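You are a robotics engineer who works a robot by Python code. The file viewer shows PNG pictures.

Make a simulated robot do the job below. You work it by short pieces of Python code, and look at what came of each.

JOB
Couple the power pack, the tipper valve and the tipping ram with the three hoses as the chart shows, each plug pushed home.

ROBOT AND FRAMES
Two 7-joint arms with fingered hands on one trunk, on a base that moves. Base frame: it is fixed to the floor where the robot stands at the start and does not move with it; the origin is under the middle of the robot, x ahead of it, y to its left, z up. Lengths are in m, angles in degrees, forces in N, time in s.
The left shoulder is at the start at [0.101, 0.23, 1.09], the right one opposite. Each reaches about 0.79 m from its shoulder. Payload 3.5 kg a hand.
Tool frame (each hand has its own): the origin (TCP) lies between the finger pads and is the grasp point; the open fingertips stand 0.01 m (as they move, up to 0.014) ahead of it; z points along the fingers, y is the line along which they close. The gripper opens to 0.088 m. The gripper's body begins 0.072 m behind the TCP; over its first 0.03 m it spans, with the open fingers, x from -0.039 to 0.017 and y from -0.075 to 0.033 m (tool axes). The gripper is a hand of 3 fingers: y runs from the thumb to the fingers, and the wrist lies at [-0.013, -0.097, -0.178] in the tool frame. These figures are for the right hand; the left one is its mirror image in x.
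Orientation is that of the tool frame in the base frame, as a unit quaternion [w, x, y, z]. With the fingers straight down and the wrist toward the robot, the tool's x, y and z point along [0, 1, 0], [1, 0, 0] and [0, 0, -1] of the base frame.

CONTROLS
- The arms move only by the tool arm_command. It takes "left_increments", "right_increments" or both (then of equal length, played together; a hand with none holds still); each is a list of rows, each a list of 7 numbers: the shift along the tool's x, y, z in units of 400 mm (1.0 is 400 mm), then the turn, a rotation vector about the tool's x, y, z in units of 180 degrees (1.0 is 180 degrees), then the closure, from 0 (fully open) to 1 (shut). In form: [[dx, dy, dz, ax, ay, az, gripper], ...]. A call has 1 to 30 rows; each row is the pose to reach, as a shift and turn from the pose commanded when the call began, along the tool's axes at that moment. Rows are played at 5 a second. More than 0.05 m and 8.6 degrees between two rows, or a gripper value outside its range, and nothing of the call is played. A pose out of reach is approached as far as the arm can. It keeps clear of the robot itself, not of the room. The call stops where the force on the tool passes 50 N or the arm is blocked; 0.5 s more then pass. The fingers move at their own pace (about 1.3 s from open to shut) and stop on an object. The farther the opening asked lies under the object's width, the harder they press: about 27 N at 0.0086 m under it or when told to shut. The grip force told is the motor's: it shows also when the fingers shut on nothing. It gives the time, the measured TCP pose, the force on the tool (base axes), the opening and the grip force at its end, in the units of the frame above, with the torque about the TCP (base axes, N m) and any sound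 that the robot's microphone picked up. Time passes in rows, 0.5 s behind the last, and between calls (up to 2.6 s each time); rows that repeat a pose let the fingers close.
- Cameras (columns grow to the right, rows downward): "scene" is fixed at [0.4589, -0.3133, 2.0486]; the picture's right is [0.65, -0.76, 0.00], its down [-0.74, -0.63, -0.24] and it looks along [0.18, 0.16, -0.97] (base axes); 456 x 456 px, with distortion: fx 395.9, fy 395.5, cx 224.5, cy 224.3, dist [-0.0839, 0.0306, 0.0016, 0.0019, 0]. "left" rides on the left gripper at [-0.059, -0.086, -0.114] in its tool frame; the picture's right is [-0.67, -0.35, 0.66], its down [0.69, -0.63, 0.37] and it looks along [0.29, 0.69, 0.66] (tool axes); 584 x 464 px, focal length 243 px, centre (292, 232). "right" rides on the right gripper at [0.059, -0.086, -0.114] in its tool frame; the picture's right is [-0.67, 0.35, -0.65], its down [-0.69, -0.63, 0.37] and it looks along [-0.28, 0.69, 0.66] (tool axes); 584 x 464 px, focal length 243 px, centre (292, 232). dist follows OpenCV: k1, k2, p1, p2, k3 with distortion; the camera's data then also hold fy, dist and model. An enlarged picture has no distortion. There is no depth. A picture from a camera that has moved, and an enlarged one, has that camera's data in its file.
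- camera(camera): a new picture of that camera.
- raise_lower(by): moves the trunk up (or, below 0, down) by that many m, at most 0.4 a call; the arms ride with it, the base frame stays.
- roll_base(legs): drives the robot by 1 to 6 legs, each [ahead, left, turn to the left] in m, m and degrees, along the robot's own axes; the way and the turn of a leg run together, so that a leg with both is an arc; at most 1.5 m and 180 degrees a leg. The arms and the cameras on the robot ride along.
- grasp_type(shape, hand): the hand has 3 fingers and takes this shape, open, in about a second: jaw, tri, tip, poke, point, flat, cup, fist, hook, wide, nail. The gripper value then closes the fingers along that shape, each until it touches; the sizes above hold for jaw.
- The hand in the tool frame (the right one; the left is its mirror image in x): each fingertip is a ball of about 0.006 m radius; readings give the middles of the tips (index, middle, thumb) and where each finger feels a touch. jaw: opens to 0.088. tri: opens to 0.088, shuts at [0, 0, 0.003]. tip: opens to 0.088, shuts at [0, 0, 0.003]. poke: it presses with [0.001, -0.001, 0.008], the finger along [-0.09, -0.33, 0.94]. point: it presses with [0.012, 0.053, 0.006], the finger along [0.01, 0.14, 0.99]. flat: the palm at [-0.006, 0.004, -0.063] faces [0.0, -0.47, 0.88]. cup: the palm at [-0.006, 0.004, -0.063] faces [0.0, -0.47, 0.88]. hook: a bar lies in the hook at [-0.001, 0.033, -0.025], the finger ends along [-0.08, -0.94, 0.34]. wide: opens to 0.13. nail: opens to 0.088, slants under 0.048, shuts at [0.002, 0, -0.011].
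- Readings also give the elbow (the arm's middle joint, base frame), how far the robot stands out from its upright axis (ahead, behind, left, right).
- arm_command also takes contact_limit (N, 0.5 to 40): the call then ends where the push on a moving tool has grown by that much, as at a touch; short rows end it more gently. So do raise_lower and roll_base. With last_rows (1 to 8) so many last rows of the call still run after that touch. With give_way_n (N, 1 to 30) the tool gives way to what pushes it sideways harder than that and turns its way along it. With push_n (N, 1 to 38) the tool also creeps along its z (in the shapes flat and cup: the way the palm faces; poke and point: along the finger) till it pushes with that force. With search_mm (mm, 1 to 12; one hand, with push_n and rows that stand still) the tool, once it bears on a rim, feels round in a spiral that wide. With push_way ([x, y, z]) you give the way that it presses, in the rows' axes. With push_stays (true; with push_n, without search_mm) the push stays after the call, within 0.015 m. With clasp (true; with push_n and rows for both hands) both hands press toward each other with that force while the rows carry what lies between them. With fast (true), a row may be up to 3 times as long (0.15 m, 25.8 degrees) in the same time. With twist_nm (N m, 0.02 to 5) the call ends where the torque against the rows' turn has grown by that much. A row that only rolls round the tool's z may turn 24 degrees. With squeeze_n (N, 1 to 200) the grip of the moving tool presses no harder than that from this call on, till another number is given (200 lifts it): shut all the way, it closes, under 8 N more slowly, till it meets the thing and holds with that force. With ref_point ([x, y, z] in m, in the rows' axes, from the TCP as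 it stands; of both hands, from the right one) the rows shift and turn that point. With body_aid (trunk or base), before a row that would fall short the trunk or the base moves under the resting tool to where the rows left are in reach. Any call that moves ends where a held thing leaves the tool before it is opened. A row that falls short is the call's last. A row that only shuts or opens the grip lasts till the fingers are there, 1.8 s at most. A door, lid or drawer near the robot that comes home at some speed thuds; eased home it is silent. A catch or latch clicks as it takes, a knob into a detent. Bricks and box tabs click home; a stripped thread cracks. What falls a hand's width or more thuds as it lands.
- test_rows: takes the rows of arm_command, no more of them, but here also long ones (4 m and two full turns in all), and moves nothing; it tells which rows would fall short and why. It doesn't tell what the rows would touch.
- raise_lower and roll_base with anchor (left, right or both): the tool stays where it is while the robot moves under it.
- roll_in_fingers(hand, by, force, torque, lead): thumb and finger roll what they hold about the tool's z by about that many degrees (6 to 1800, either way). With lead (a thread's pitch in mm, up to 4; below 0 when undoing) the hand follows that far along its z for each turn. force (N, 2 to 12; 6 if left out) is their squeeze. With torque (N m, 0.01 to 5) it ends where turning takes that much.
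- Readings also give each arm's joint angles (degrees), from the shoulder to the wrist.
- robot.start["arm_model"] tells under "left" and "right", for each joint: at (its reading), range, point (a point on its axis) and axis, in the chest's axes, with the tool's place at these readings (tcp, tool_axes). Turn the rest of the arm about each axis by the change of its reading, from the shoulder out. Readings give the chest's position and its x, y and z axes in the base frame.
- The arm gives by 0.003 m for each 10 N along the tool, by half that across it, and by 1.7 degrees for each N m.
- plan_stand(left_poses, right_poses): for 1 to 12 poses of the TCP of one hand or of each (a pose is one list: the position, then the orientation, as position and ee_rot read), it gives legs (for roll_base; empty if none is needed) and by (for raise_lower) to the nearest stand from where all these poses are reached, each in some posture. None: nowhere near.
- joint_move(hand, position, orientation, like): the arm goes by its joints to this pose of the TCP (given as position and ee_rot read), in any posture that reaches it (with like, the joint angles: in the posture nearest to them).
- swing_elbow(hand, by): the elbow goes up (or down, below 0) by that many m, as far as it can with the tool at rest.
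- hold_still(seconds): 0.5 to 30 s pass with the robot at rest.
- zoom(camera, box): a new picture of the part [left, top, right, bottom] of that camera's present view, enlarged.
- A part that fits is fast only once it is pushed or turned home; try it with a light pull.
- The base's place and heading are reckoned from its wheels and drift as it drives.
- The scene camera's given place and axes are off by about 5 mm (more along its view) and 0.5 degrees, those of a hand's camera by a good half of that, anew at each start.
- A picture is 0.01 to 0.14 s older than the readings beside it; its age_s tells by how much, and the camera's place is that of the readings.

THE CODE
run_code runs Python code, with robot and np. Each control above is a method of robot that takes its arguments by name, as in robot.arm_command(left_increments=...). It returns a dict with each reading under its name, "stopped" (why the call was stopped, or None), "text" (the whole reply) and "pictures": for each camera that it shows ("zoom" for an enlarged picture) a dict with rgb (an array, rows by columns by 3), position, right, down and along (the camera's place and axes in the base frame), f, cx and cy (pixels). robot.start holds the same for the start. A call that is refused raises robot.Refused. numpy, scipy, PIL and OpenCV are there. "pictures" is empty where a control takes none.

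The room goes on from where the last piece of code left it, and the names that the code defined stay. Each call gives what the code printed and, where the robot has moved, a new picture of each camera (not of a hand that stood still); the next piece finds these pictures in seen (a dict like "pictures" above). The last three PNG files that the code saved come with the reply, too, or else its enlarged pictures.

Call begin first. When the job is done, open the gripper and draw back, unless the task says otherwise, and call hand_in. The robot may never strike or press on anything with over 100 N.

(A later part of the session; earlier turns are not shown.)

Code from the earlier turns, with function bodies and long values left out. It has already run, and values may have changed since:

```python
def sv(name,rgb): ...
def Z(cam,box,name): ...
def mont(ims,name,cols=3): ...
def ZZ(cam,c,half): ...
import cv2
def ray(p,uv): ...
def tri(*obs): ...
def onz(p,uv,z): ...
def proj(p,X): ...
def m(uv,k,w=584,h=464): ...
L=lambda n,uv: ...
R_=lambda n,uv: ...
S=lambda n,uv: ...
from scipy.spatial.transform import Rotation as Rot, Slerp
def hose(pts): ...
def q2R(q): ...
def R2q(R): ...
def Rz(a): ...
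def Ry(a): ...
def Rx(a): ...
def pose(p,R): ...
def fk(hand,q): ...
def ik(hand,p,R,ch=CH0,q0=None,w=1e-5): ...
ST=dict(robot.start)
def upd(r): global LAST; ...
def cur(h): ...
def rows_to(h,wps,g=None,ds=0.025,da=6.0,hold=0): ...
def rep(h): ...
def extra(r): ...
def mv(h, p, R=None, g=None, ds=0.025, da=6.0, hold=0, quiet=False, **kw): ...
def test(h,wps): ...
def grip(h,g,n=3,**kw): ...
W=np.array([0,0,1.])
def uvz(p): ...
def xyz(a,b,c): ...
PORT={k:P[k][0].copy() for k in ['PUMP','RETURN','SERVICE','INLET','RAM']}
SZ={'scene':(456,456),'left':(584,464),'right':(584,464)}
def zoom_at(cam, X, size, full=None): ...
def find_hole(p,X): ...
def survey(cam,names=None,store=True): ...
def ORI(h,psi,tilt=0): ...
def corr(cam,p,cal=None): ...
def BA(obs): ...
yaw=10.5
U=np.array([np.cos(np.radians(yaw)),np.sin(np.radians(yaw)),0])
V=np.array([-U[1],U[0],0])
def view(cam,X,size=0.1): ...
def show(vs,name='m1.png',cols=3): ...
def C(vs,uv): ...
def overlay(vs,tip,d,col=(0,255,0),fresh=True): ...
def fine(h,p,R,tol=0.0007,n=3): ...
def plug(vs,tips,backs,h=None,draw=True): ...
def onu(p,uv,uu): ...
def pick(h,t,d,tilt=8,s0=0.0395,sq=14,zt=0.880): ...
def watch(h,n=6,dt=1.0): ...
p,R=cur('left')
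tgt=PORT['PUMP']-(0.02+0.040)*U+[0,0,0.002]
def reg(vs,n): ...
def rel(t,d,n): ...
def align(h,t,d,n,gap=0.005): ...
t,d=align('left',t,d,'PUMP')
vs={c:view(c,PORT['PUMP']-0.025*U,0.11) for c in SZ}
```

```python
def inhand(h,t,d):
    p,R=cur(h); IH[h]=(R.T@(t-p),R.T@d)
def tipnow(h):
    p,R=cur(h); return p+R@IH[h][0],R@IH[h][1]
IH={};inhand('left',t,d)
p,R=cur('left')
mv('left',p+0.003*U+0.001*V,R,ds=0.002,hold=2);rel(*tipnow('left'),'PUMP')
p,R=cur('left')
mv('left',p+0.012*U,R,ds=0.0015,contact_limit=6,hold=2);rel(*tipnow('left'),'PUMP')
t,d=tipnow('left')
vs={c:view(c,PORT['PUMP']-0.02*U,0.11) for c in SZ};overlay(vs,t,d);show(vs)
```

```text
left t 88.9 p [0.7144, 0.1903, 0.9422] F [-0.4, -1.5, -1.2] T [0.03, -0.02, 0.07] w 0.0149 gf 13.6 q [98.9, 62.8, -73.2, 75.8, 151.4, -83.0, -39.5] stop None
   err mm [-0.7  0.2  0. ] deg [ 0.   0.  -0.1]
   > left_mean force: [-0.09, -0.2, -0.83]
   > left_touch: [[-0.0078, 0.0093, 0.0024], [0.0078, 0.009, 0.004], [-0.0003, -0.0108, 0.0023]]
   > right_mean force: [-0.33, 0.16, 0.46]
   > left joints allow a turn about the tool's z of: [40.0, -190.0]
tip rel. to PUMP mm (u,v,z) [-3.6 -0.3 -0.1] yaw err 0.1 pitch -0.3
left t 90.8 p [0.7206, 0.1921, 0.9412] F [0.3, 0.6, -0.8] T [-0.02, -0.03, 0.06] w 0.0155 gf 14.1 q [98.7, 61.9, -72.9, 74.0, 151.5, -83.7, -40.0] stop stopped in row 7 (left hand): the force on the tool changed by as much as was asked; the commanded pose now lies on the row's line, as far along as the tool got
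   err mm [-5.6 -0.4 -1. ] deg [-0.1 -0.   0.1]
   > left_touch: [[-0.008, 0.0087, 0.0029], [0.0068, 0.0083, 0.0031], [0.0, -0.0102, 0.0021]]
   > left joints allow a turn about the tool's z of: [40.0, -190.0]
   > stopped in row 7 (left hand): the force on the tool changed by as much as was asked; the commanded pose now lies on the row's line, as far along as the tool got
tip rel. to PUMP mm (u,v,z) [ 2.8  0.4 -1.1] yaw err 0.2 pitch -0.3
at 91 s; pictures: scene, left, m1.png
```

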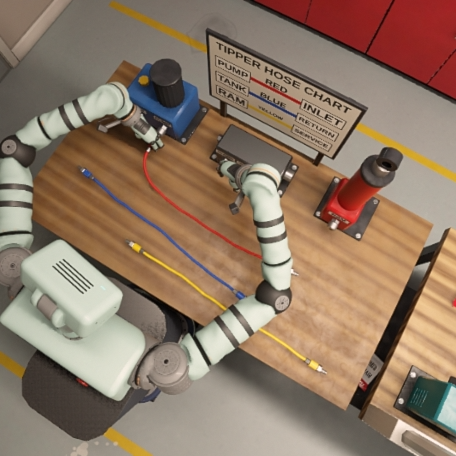

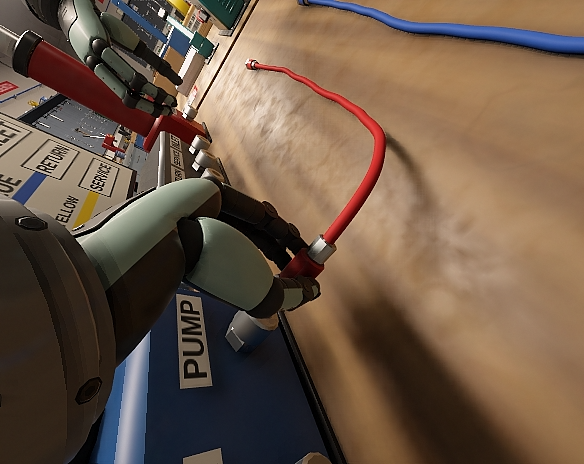

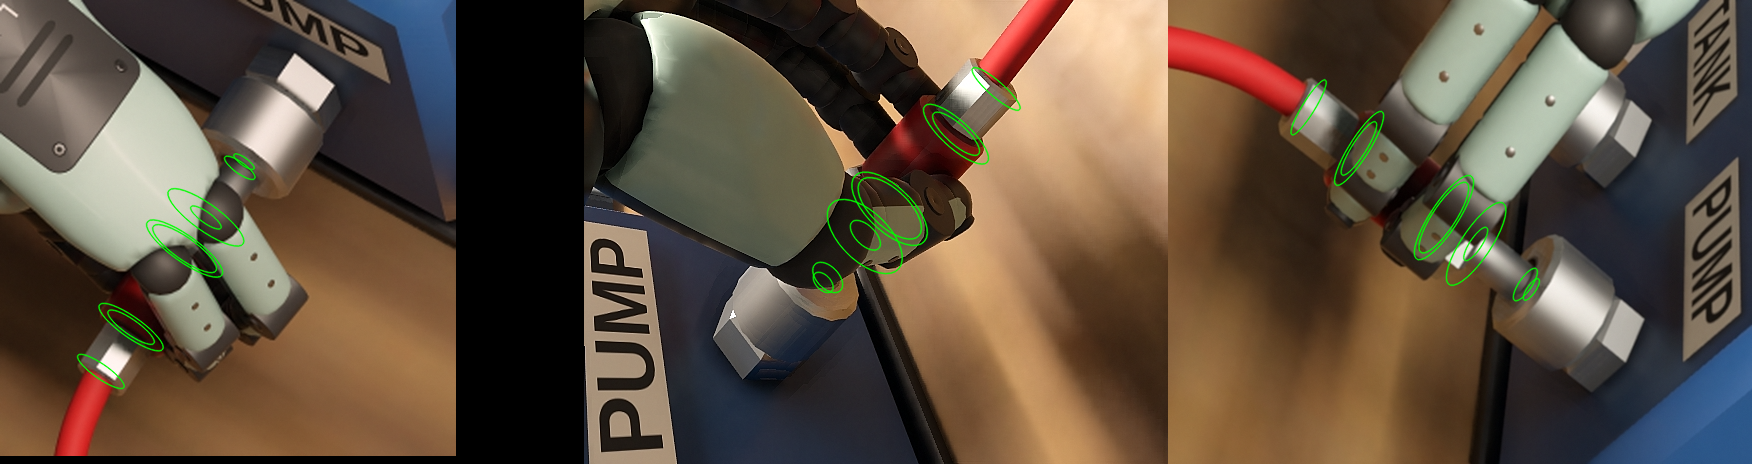

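```python
vs={c:view(c,PORT['PUMP']-0.003*U,0.045) for c in ('scene','right')}
def ringdraw(vs,n):
    for p in vs.values():
        im=p['rgb'].astype(np.uint8).copy()
        for r_,s in ((0.0054,0),):
            pts=np.array([proj(p,PORT[n]-s*U+r_*(np.cos(a)*V+np.sin(a)*W)) for a in np.linspace(0,2*np.pi,12)])
            for q in pts: cv2.circle(im,tuple(int(x) for x in q),1,(0,255,0),-1)
        p['draw']=im
show(vs,cols=2)
```

```text
at 91 s; pictures: m1.png
```

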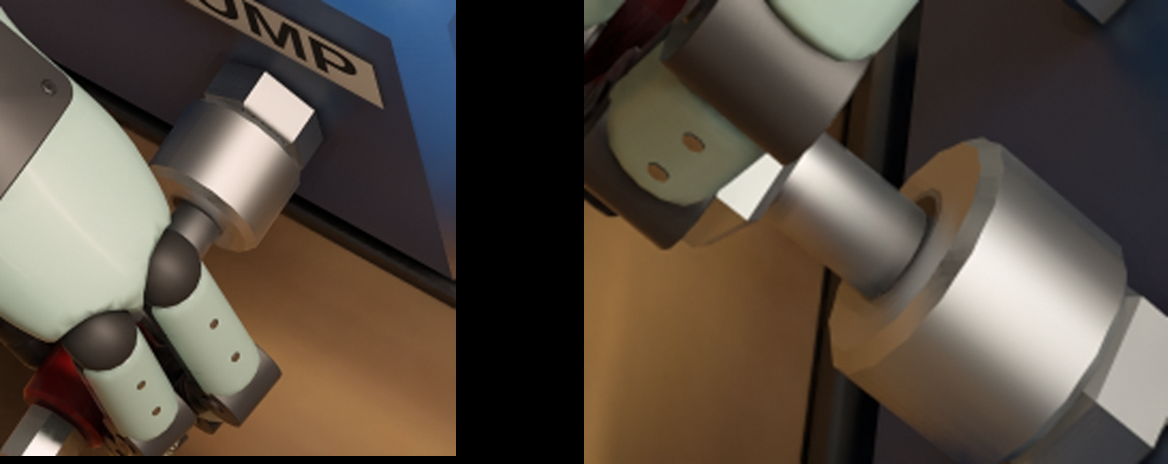

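```python
p,R=cur('left')
mv('left',p+0.010*U+[0,0,0.001],R,ds=0.0015,contact_limit=12,hold=2);rel(*tipnow('left'),'PUMP')
t,d=tipnow('left')
vs={c:view(c,PORT['PUMP']-0.02*U,0.10) for c in SZ};show(vs)
```

```text
left t 93.0 p [0.7292, 0.1923, 0.9438] F [-9.9, -3.5, -1.0] T [-0.05, 0.03, 0.02] w 0.0147 gf 14.1 q [97.5, 59.3, -69.7, 69.6, 151.0, -87.5, -39.3] stop None
   err mm [-1.2 -1.6  1.6] deg [-0.   0.1 -0.1]
   > left_mean force: [-10.2, -3.08, -0.93]
   > left_touch: [[-0.0091, 0.0091, 0.0024], [0.007, 0.0074, 0.0033], [-0.0018, -0.0098, 0.0018]]
   > right_mean force: [-0.35, -0.11, -0.11]
   > left joints allow a turn about the tool's z of: [40.0, -190.0]
tip rel. to PUMP mm (u,v,z) [11.3 -1.   1.4] yaw err 0.1 pitch -0.4
at 93 s; pictures: scene, left, m1.png
```

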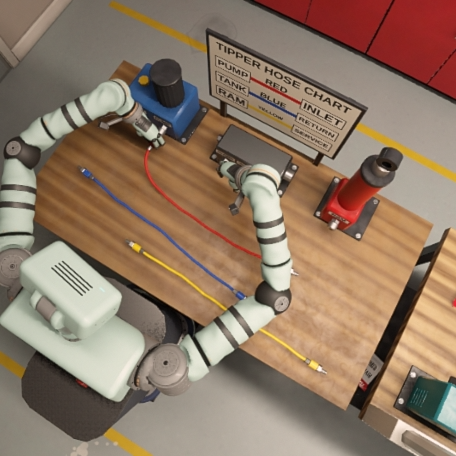

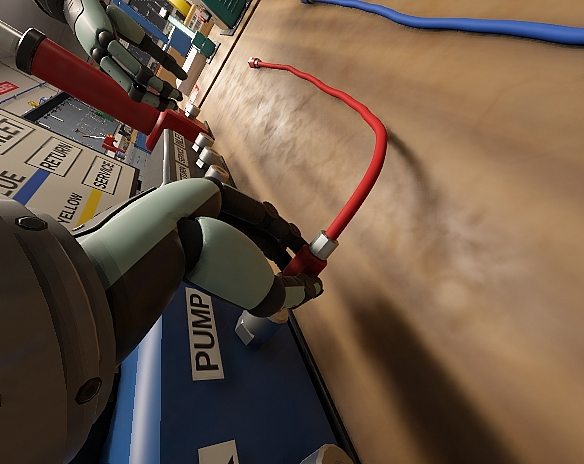

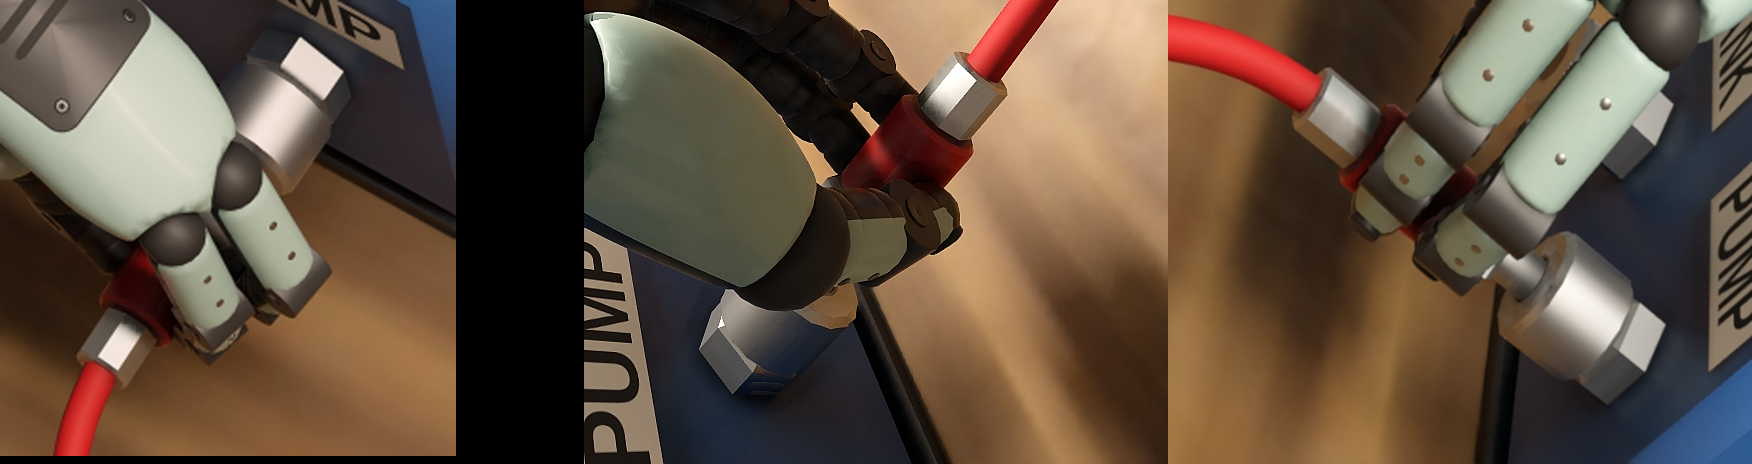

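```python
p,R=cur('left')
mv('left',p+0.008*U+0.0007*V+[0,0,-0.0007],R,ds=0.002,contact_limit=14,hold=2,squeeze_n=18);rel(*tipnow('left'),'PUMP')
vs={c:view(c,PORT['PUMP']-0.02*U,0.10) for c in SZ};show(vs)
```

```text
left t 94.5 p [0.7337, 0.1943, 0.9439] F [-14.2, -3.3, -1.4] T [0.0, 0.02, 0.03] w 0.0145 gf 18.6 q [97.8, 57.8, -69.6, 66.8, 151.4, -88.7, -40.0] stop None
   err mm [-3.2 -0.1  0.8] deg [0. 0. 0.]
   > left_mean force: [-14.01, -3.33, -0.83]
   > left_touch: [[-0.0077, 0.0087, 0.0028], [0.0067, 0.0085, 0.0033], [-0.0025, -0.0104, 0.0023]]
   > right_mean force: [0.47, -0.18, -0.1]
   > left joints allow a turn about the tool's z of: [40.0, -190.0]
tip rel. to PUMP mm (u,v,z) [16.1  0.1  1.5] yaw err 0.1 pitch -0.4
at 95 s; pictures: scene, left, m1.png
```

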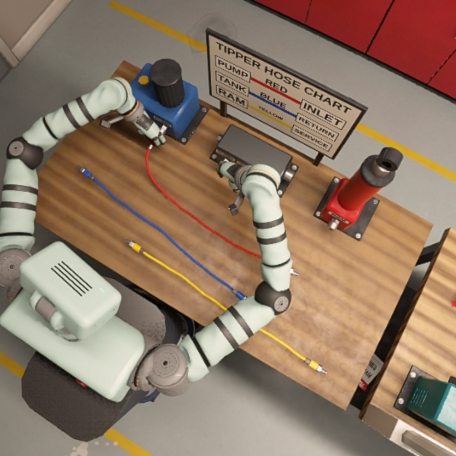

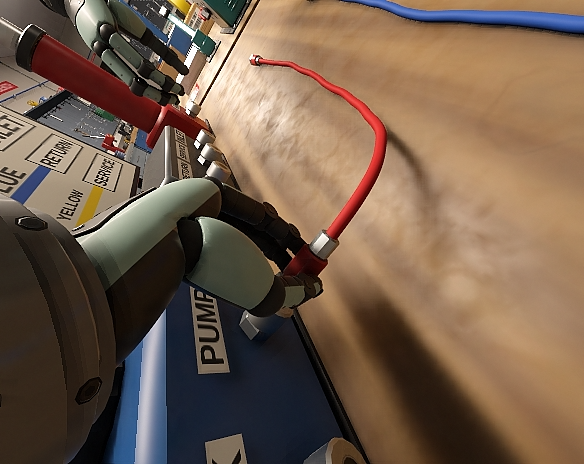

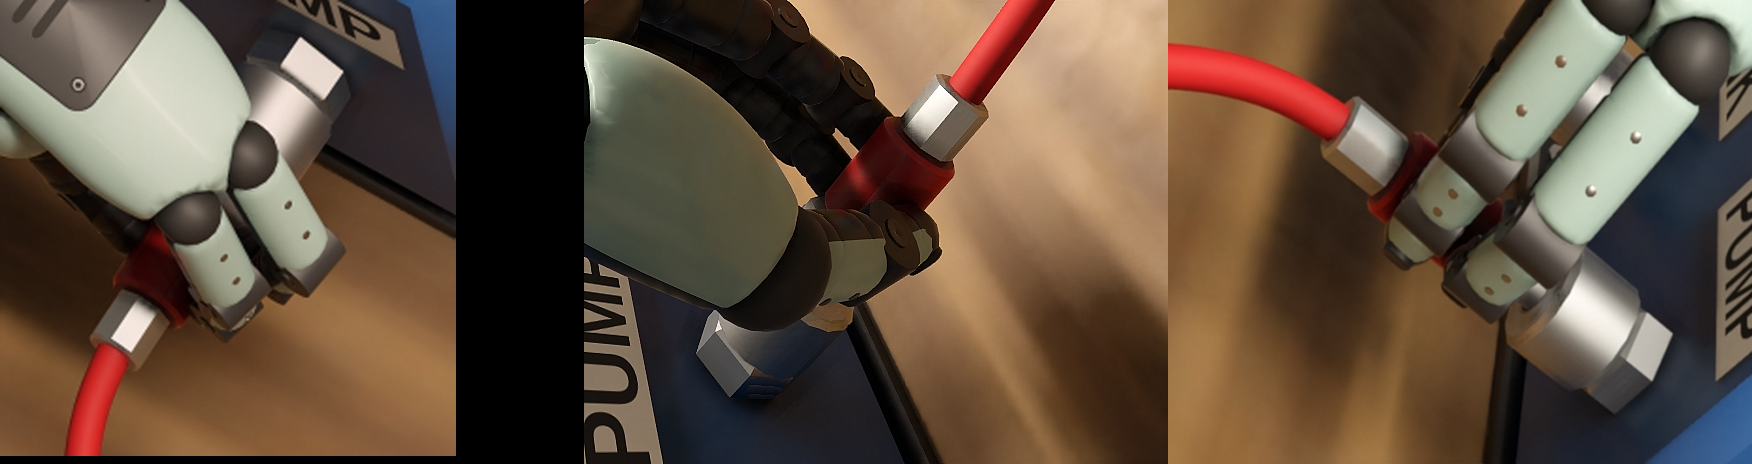

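```python
def depth(vs,backs,n):
    b,e=tri(*[C(vs,x) for x in backs]); r_=uvz(b-PORT[n])*1000; print('back rel',r_.round(1),'depth mm',round(67.3+r_[0],1),e)
depth(vs,[(113,353),(967,92),(1338,120)],'PUMP')
p,R=cur('left')
mv('left',p+0.010*U,R,ds=0.002,contact_limit=14,hold=2);rel(*tipnow('left'),'PUMP')
vs={c:view(c,PORT['PUMP']-0.02*U,0.10) for c in SZ};show(vs)
```

```text
back rel [-55.5  -1.8   2.6] depth mm 11.8 [0.3331 0.1881 0.1631]
left t 96.3 p [0.7443, 0.1962, 0.9431] F [-15.8, -1.2, 0.2] T [0.03, 0.06, 0.04] w 0.0137 gf 18.1 q [96.8, 54.8, -66.7, 61.9, 150.5, -91.9, -39.9] stop None
   err mm [ 0.8  0.1 -0.8] deg [0. 0. 0.]
   > left_mean force: [-15.41, -2.14, -0.42]
   > left_touch: [[-0.0082, 0.0096, 0.0027], [0.0067, 0.008, 0.0035], [-0.0012, -0.0095, 0.0022]]
   > right_mean force: [0.04, 0.2, -0.33]
   > left joints allow a turn about the tool's z of: [30.0, -190.0]
tip rel. to PUMP mm (u,v,z) [26.9  0.1  0.7] yaw err 0.1 pitch -0.4
at 96 s; pictures: scene, left, m1.png
```

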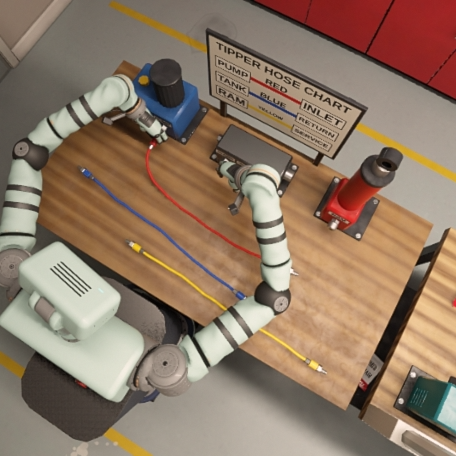

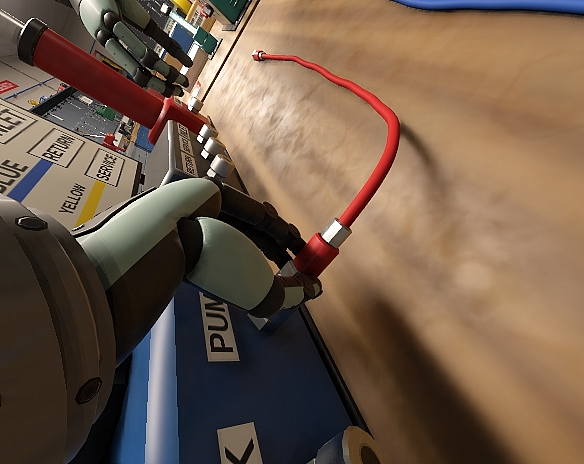

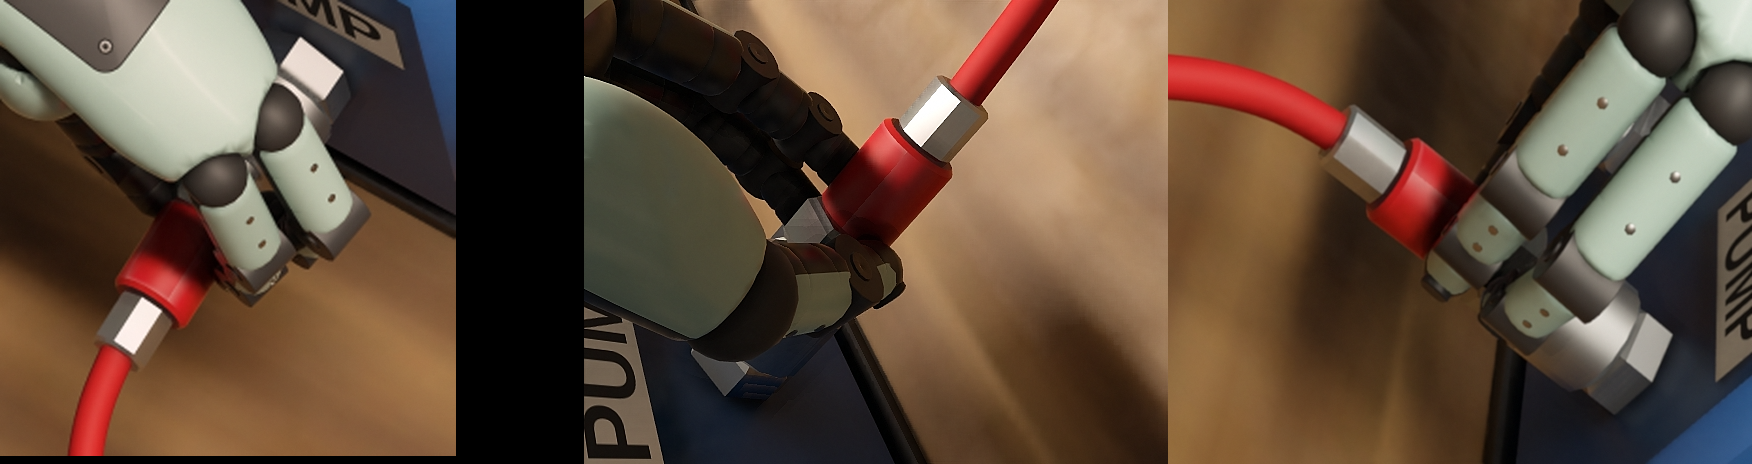

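```python
p,R=cur('left')
mv('left',p-0.003*U,R,ds=0.002,hold=2)
grip('left',1.0,3,squeeze_n=2)
p,R=cur('left')
mv('left',p-0.0135*U+[0,0,-0.001],R,ds=0.003,hold=2);rel(*tipnow('left'),'PUMP')
vs={c:view(c,PORT['PUMP']-0.02*U,0.10) for c in SZ};show(vs)
```

```text
left t 97.2 p [0.744, 0.1965, 0.9442] F [-6.4, -0.5, -2.4] T [0.01, 0.03, 0.13] w 0.0134 gf 17.8 q [96.6, 55.8, -66.6, 63.8, 150.0, -91.0, -39.3] stop None
   err mm [2.6 0.8 1.1] deg [-0.  -0.   0.1]
   > left_mean force: [-6.62, -0.66, -1.28]
   > left_touch: [[-0.0074, 0.0093, 0.0031], [0.0074, 0.008, 0.0027], [0.0008, -0.0116, 0.0017]]
   > right_mean force: [0.1, 0.17, 0.14]
   > left joints allow a turn about the tool's z of: [40.0, -190.0]
left t 98.3 p [0.7454, 0.1951, 0.9427] F [-1.8, -1.5, -0.5] T [-0.01, -0.02, 0.0] w 0.0159 gf 2.0 q [96.7, 55.8, -66.5, 63.6, 150.1, -91.2, -39.4] stop None
   tips [[-0.0067, 0.0131, 0.0028], [0.0074, 0.0141, 0.0041], [0.0013, -0.0162, 0.002]]
   > left_mean force: [-4.17, -0.91, -1.12]
   > left_touch: [[-0.0075, 0.0088, 0.0028], [0.0074, 0.0083, 0.0031], [0.001, -0.0109, 0.0035]]
   > right_mean force: [0.06, -0.03, -0.32]
   > left joints allow a turn about the tool's z of: [40.0, -190.0]
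left t 99.8 p [0.7329, 0.1934, 0.9407] F [2.4, 0.3, 1.3] T [0.0, 0.03, -0.02] w 0.0142 gf 2.4 q [95.5, 58.2, -66.2, 69.0, 148.9, -88.9, -38.1] stop None
   err mm [ 0.8  0.8 -1. ] deg [0. 0. 0.]
   > left_mean force: [1.53, 0.14, 0.6]
   > left_touch: [[-0.007, 0.0086, 0.0028], [0.0065, 0.0063, 0.0037], [0.0017, -0.0111, 0.0029]]
   > right_mean force: [0.13, -0.35, 0.02]
   > left joints allow a turn about the tool's z of: [40.0, -190.0]
tip rel. to PUMP mm (u,v,z) [15.1 -0.5 -1.6] yaw err 0.2 pitch -0.3
at 100 s; pictures: scene, left, m1.png
```

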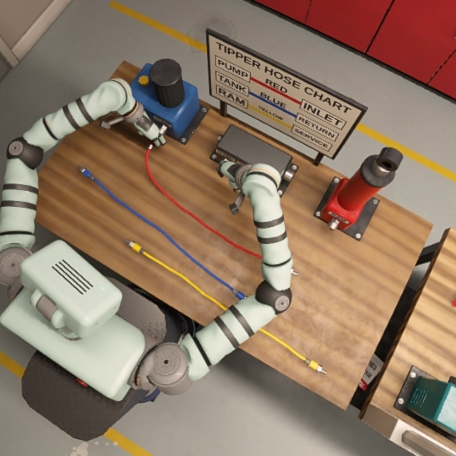

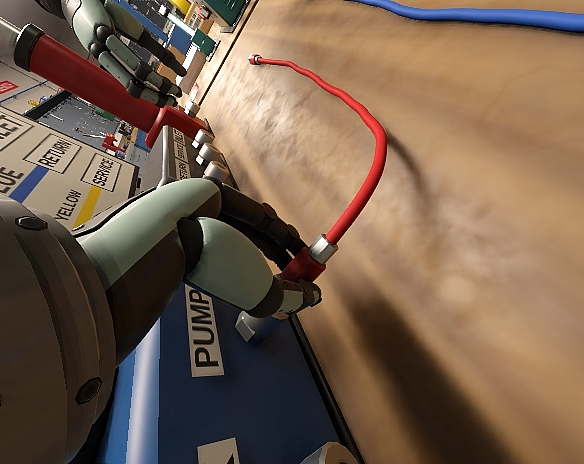

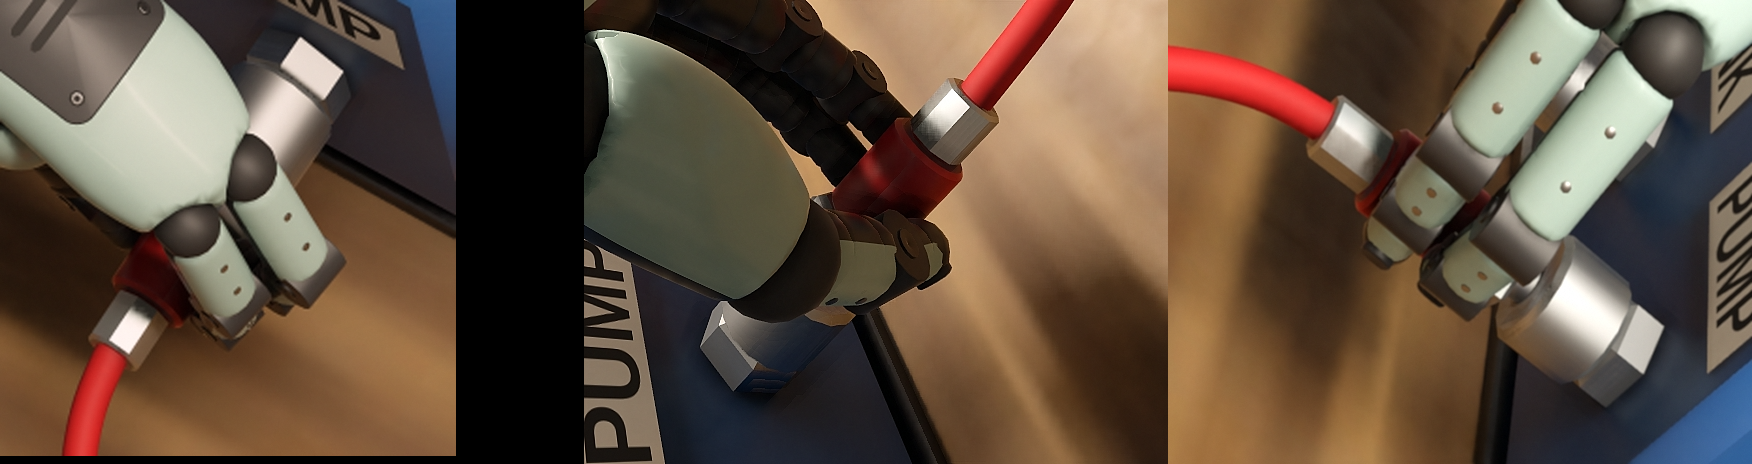

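```python
p,R=cur('left')
mv('left',p-0.003*U+[0,0,0.001],R,ds=0.003,hold=1)
grip('left',1.0,3,squeeze_n=200)
p,R=cur('left')
mv('left',p+0.013*U,R,ds=0.0025,contact_limit=32,hold=2);rel(*tipnow('left'),'PUMP')
vs={c:view(c,PORT['PUMP']-0.02*U,0.10) for c in SZ};show(vs)
```

```text
left t 100.7 p [0.7306, 0.1937, 0.9414] F [1.9, 0.1, 0.2] T [0.02, 0.02, 0.04] w 0.0136 gf 1.5 q [95.5, 58.7, -66.1, 70.0, 148.8, -88.7, -37.7] stop None
   err mm [ 0.6  0.8 -0.3] deg [0. 0. 0.]
   > left_touch: [[-0.0068, 0.0069, 0.0031], [0.0073, 0.0071, 0.0023], [0.0007, -0.0109, 0.0029]]
   > left joints allow a turn about the tool's z of: [40.0, -190.0]
left t 101.7 p [0.7299, 0.1924, 0.9418] F [2.1, 0.2, -0.4] T [0.0, -0.01, 0.01] w 0.0111 gf 27.1 q [95.5, 58.8, -66.1, 70.0, 148.7, -88.6, -37.7] stop None
   tips [[-0.0074, 0.0117, 0.0028], [0.0038, 0.0113, 0.0033], [-0.001, -0.0137, 0.0024]]
   > left_mean force: [2.46, 0.41, -0.73]
   > left_touch: [[-0.0065, 0.0078, 0.0029], [0.0042, 0.0072, 0.0023], [-0.0013, -0.0112, 0.0021]]
   > right_mean force: [0.11, 0.01, -0.1]
   > left joints allow a turn about the tool's z of: [40.0, -190.0]
left t 103.5 p [0.7383, 0.1934, 0.9428] F [-17.9, -3.4, -0.8] T [-0.02, 0.05, -0.16] w 0.0119 gf 26.4 q [96.0, 56.1, -66.1, 64.7, 149.8, -91.2, -39.1] stop None
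   err mm [-4.4 -1.4  1. ] deg [-0.1  0.2 -0.3]
   > left_mean force: [-17.84, -3.96, -1.07]
   > left_touch: [[-0.0072, 0.0088, 0.0029], [0.0082, 0.0075, 0.0029], [-0.006, -0.0094, 0.002]]
   > right_mean force: [0.07, -0.05, 0.01]
   > left joints allow a turn about the tool's z of: [40.0, -190.0]
tip rel. to PUMP mm (u,v,z) [20.5 -1.7  0.4] yaw err -0.2 pitch -0.5
at 104 s; pictures: scene, left, m1.png
```

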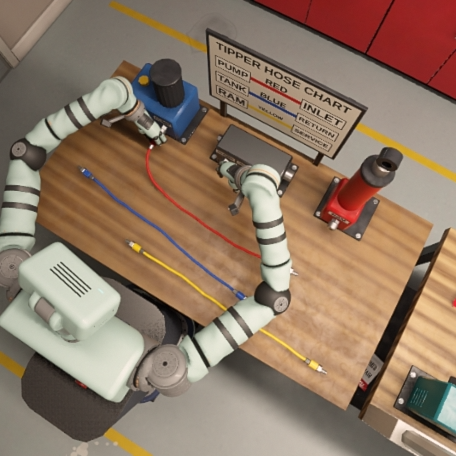

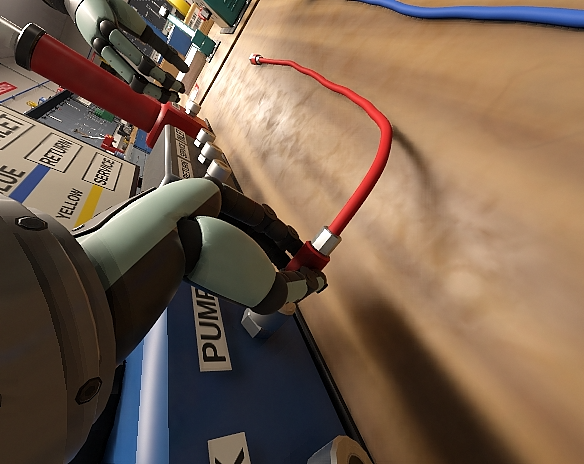

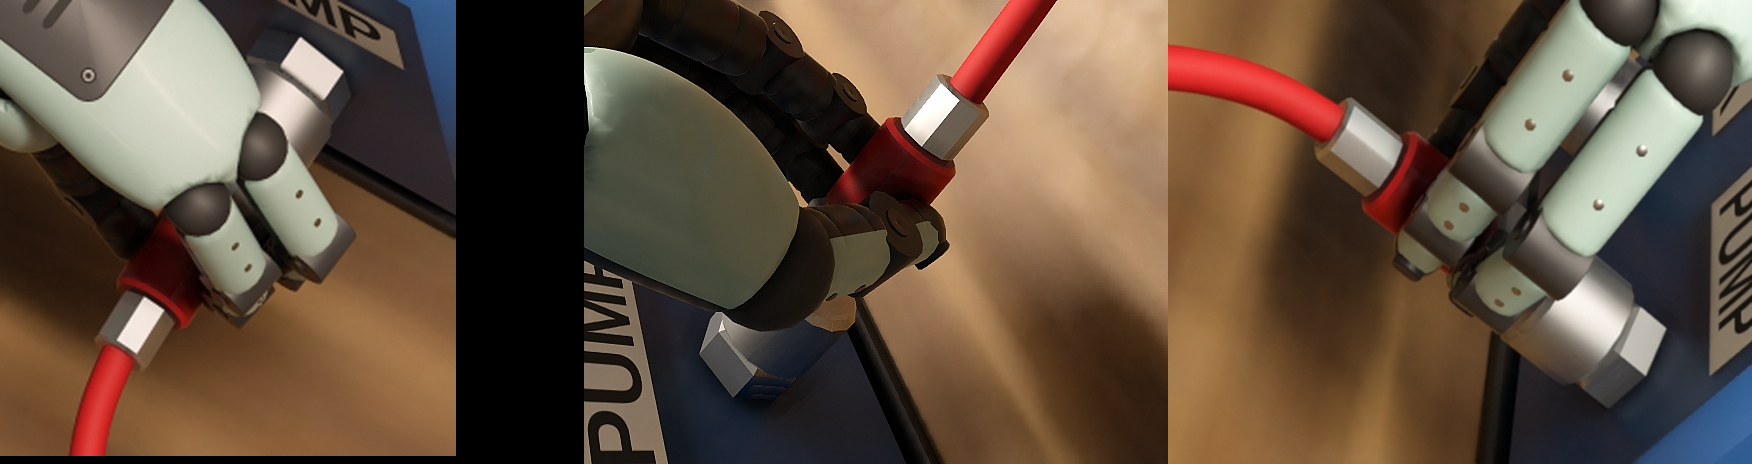

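```python
p,R=cur('left')
mv('left',p-0.004*U,R,ds=0.002,hold=1,squeeze_n=8)
grip('left',0.55,3)
p,R=cur('left')
mv('left',p-0.03*U+[0,0,0.04],R,ds=0.012,hold=2)
vs={c:view(c,PORT['PUMP']-0.02*U,0.09) for c in SZ};overlay(vs,PORT['PUMP']+0.012*U,U);
mont([np.pad(p['rgb'],((0,464-p['rgb'].shape[0]),(0,584-p['rgb'].shape[1]),(0,0))) for p in vs.values()],'m2.png');show(vs)
```

```text
left t 104.8 p [0.7384, 0.1935, 0.9424] F [-3.9, -1.2, 0.6] T [-0.02, 0.01, 0.01] w 0.0139 gf 7.7 q [95.8, 56.9, -65.9, 66.3, 149.3, -90.4, -38.6] stop None
   err mm [ 4.   0.8 -0.4] deg [ 0.  -0.2  0.2]
   > left_touch: [[-0.0077, 0.0084, 0.0036], [0.0073, 0.0079, 0.0026], [-0.0063, -0.0096, 0.0031]]
   > left joints allow a turn about the tool's z of: [40.0, -190.0]
left t 107.5 p [0.7378, 0.1952, 0.9426] F [0.0, 0.1, 0.1] T [-0.03, 0.02, 0.02] w 0.0385 gf 0.1 q [95.8, 57.2, -65.9, 66.9, 149.1, -90.1, -38.4] stop None
   tips [[-0.0071, 0.0258, 0.0036], [0.0078, 0.0261, 0.0034], [-0.0002, -0.0259, 0.0027]]
   > left_mean force: [-0.07, -0.39, -0.14]
   > right_mean force: [0.1, -0.05, 0.01]
   > left joints allow a turn about the tool's z of: [40.0, -190.0]
left t 109.0 p [0.7081, 0.1902, 0.982] F [0.0, 0.0, 0.7] T [-0.02, -0.03, 0.0] w 0.0385 gf 0.1 q [98.3, 62.8, -64.7, 75.8, 150.9, -91.1, -31.8] stop None
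   err mm [-0.2  0.5 -0.6] deg [0. 0. 0.]
   > left_mean force: [0.15, -0.32, -0.11]
   > right_mean force: [0.05, -0.4, -0.03]
   > left joints allow a turn about the tool's z of: [30.0, -190.0]
at 109 s; pictures: scene, left, m2.png, m1.png
```

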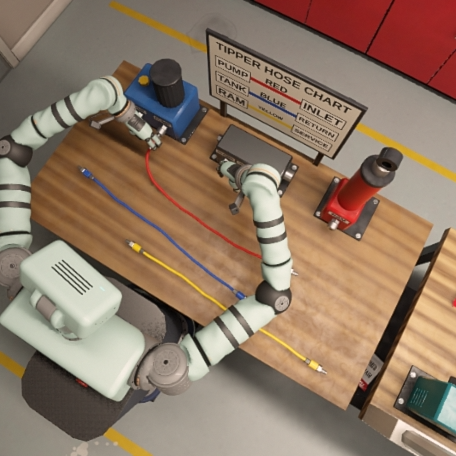

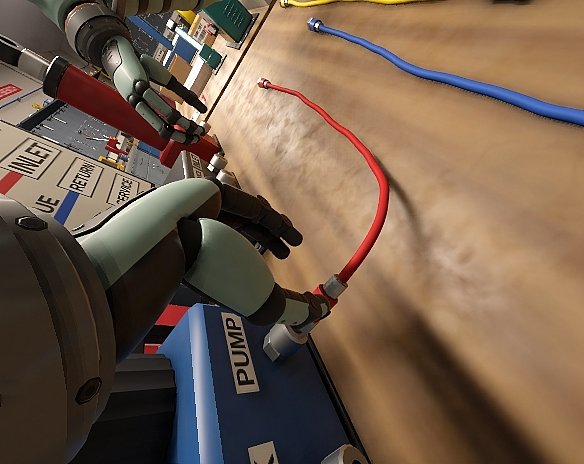

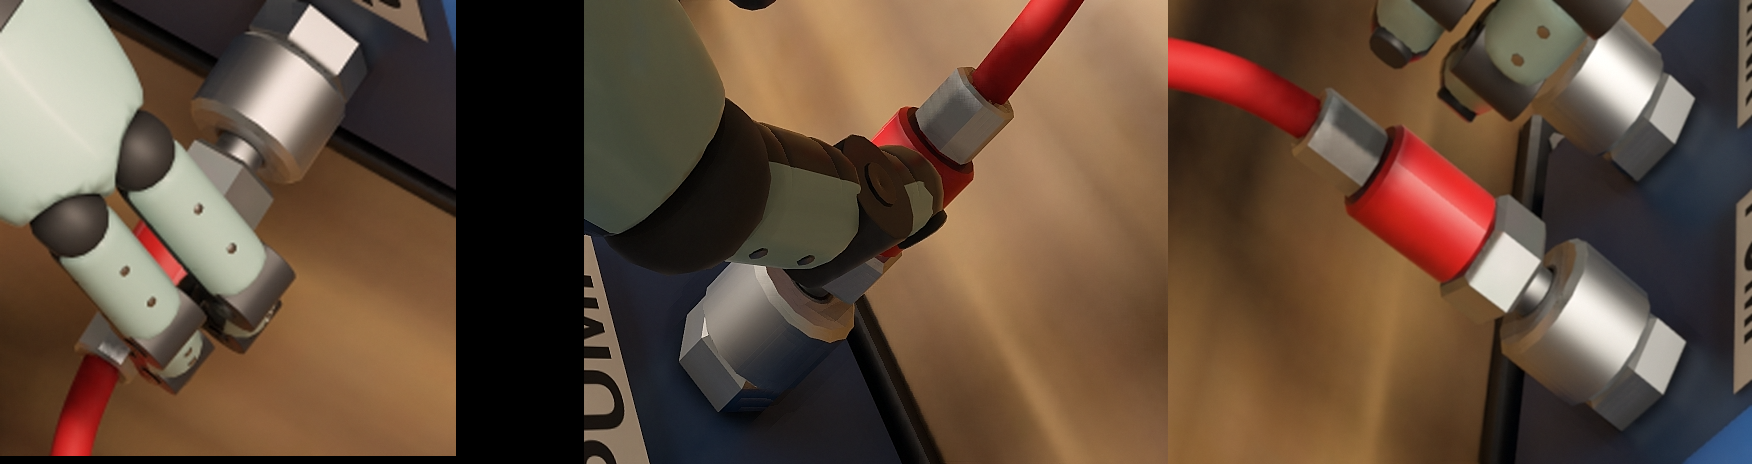

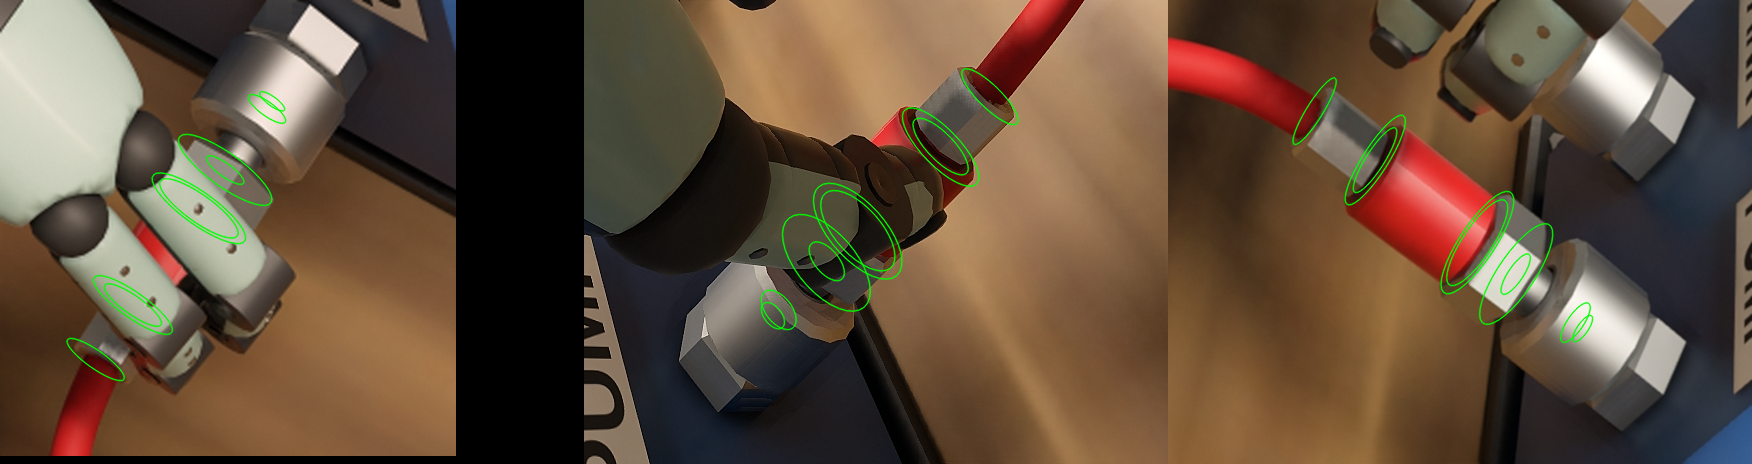

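```python
upd(robot.grasp_type(shape='tip',hand='left'));print(ST['left_fingertips'])
for g in (0.6,0.85,0.6): grip('left',g,2)
```

```text
[[-0.0001, 0.0472, 0.0021], [0.0077, -0.0031, -0.0372], [0.0003, -0.0501, 0.0018]]
left t 111.7 p [0.708, 0.1902, 0.982] F [0.1, -0.1, -0.2] T [0.0, 0.0, 0.01] w 0.0351 gf 0.1 q [98.3, 62.8, -64.7, 75.8, 150.9, -91.1, -31.8] stop None
   tips [[0.0002, 0.0242, 0.0025], [0.0084, -0.003, -0.0396], [0.0001, -0.0235, 0.0033]]
   > left_mean force: [0.04, -0.2, -0.08]
   > right_mean force: [0.01, -0.05, 0.1]
   > left joints allow a turn about the tool's z of: [30.0, -190.0]
left t 113.3 p [0.708, 0.1902, 0.982] F [0.0, -0.2, -0.5] T [-0.01, -0.03, 0.02] w 0.0136 gf 0.0 q [98.3, 62.8, -64.7, 75.8, 150.9, -91.1, -31.8] stop None
   tips [[0.0, 0.0131, 0.0031], [0.0067, -0.003, -0.0392], [-0.0008, -0.0124, 0.0025]]
   > left_mean force: [0.0, 0.36, -0.25]
   > right_mean force: [0.1, 0.23, -0.18]
   > left joints allow a turn about the tool's z of: [30.0, -190.0]
left t 114.3 p [0.708, 0.1902, 0.982] F [0.2, -0.3, 0.7] T [0.02, -0.03, 0.0] w 0.0341 gf 0.1 q [98.3, 62.8, -64.7, 75.8, 150.9, -91.1, -31.8] stop None
   tips [[0.0001, 0.0229, 0.0027], [0.0067, -0.003, -0.0392], [0.0, -0.0236, 0.0028]]
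   > left_mean force: [0.13, -0.09, 0.11]
   > right_mean force: [0.21, -0.06, 0.01]
   > left joints allow a turn about the tool's z of: [30.0, -190.0]
at 114 s; pictures: scene, left
```

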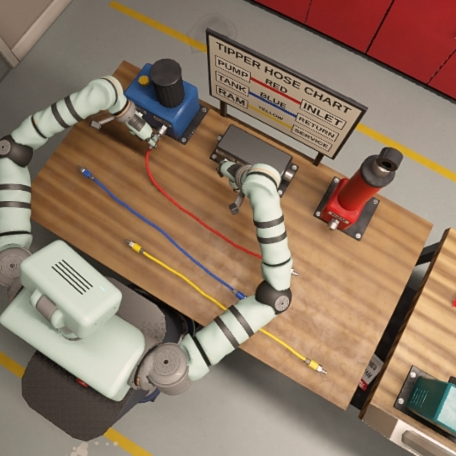

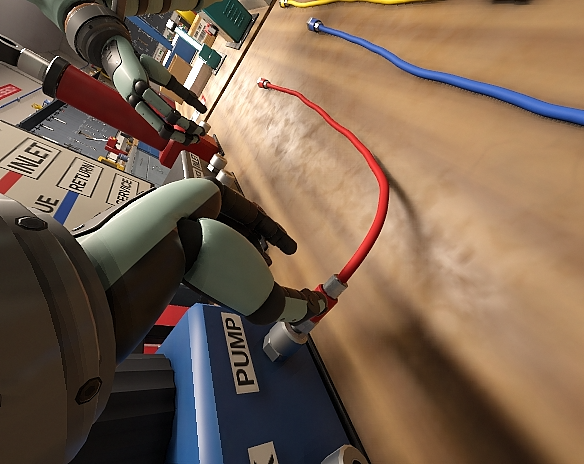

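```python
Rp=ORI('left',yaw,20)
pp=PORT['PUMP']-0.049*U-0.003*Rp[:,2]+[0,0,0.0005]-0.0005*V
mv('left',pp+[0,0,0.025],Rp,ds=0.01,quiet=True)
fine('left',pp,Rp)
grip('left',1.0,4,squeeze_n=20)
vs={c:view(c,PORT['PUMP']-0.025*U,0.10) for c in SZ};show(vs)
```

```text
left t 117.9 p [0.7082, 0.19, 0.944] F [-1.4, -0.8, -0.1] T [-0.02, 0.0, 0.0] w 0.0341 gf 0.0 q [89.5, 70.9, -62.1, 95.1, 128.6, -65.8, -37.6] stop None
   err mm [-0.9  0.2 -1.4] deg [-0.1 -0.2 -0.3] 
left t 120.2 p [0.7082, 0.1899, 0.9439] F [-0.2, 0.1, 0.8] T [0.0, -0.01, 0.03] w 0.007 gf 19.9 q [89.5, 70.8, -62.1, 95.1, 128.6, -65.8, -37.6] stop None
   tips [[-0.0015, 0.0079, 0.0033], [0.007, -0.0032, -0.0461], [-0.0006, -0.009, 0.0024]]
   > left_mean force: [-0.01, 0.05, 0.47]
   > left_touch: [[-0.0008, 0.007, 0.0042], -, [-0.0004, -0.0062, 0.0033]]
   > right_mean force: [-0.11, -0.12, 0.13]
   > left joints allow a turn about the tool's z of: [210.0, -130.0]
at 120 s; pictures: scene, left, m1.png
```

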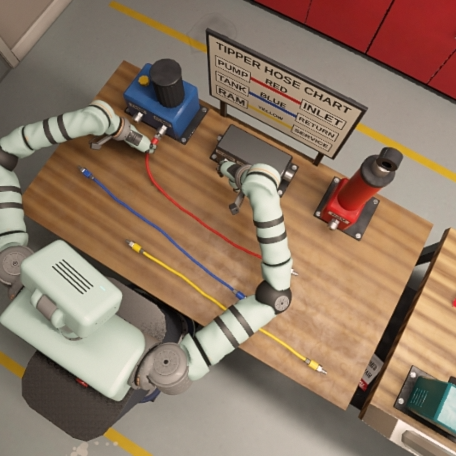

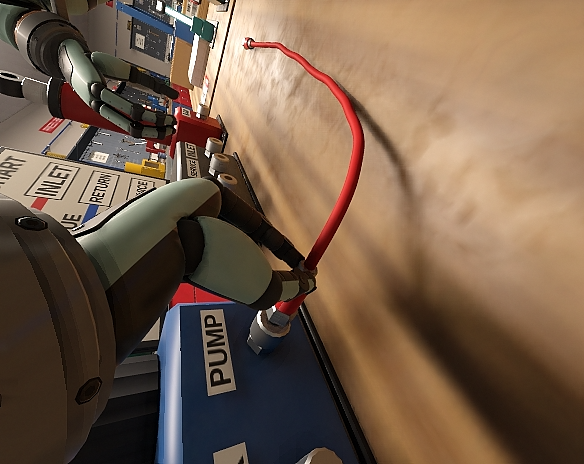

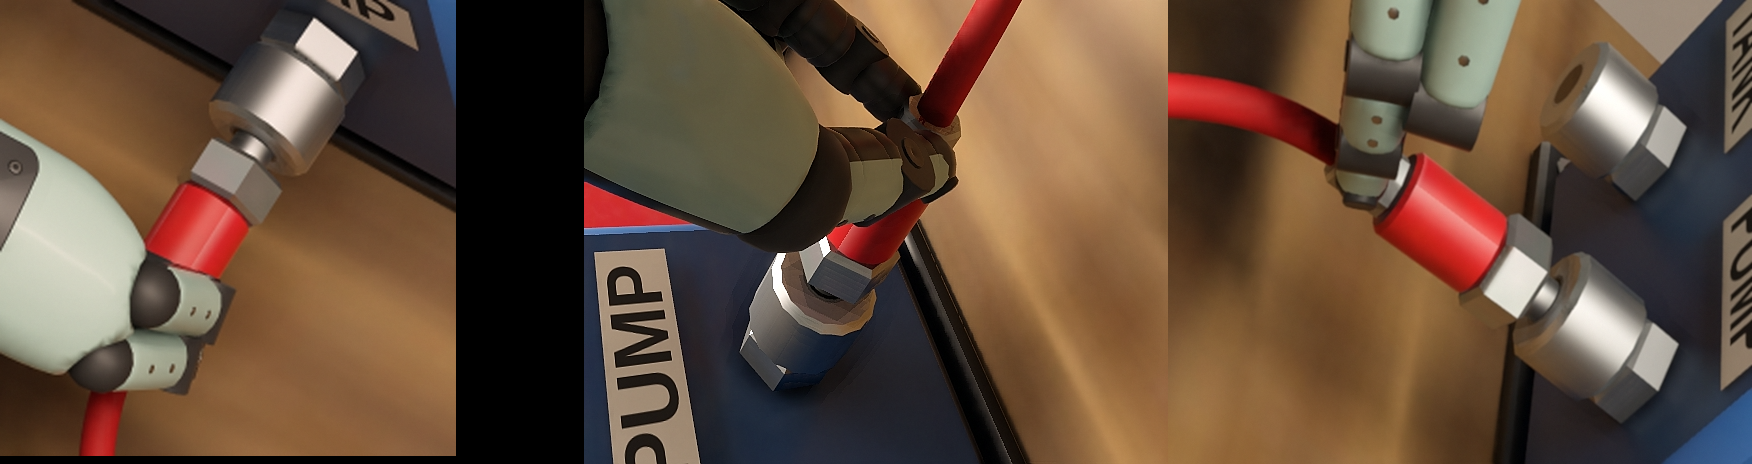

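```python
def pushsteps(h,n,steps=6,step=0.004,fmax=30,cam=None):
    ims=[]; cam=cam or ('right' if h=='left' else 'left')
    for i in range(steps):
        p,R=cur(h)
        r=mv(h,p+step*U,R,ds=0.002,hold=2,quiet=True,contact_limit=20)
        F=uvz(np.array(r.get(h+'_mean force',r[h+'_wrist_force'])))
        print(i,'tcp rel',(uvz(cur(h)[0]-PORT[n])*1000).round(1),'F',F.round(1),'T',ST[h+'_ft_torque'],'w',ST[h+'_gripper_width'],ST[h+'_fingertips'][0],ST[h+'_fingertips'][2],[l for l in r['text'].split('\n') if 'sound' in l or 'click' in l or 'heard' in l])
        ims.append(view(cam,PORT[n]-0.02*U,0.08)['rgb'])
        if -F[0]>fmax or r['stopped'] or 'click' in r['text']: break
    mont(ims,'m1.png')
pushsteps('left','PUMP',6,0.004,27)
```

```text
0 tcp rel [-49.2  -1.2   3.4] F [-6.3  0.8  1.5] T [-0.01, 0.02, -0.02] w 0.0071 [-0.0015, 0.0079, 0.0033] [-0.0012, -0.0093, 0.0021] []
1 tcp rel [-46.5  -1.8   4.7] F [-14.2   0.3   2.2] T [-0.02, 0.08, -0.06] w 0.0071 [-0.0014, 0.0065, 0.0032] [-0.0032, -0.0085, 0.0022] []
2 tcp rel [-45.3  -1.3   4.7] F [-23.7   0.7   2.1] T [0.0, 0.17, -0.11] w 0.0069 [-0.0018, 0.0079, 0.0029] [-0.0038, -0.009, 0.0021] []
3 tcp rel [-43.4  -2.7   6.9] F [-33.1   0.8   1.4] T [-0.02, 0.27, -0.13] w 0.007 [-0.0018, 0.0079, 0.0029] [-0.0038, -0.009, 0.0021] []
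at 125 s; pictures: scene, right, left, m1.png
```

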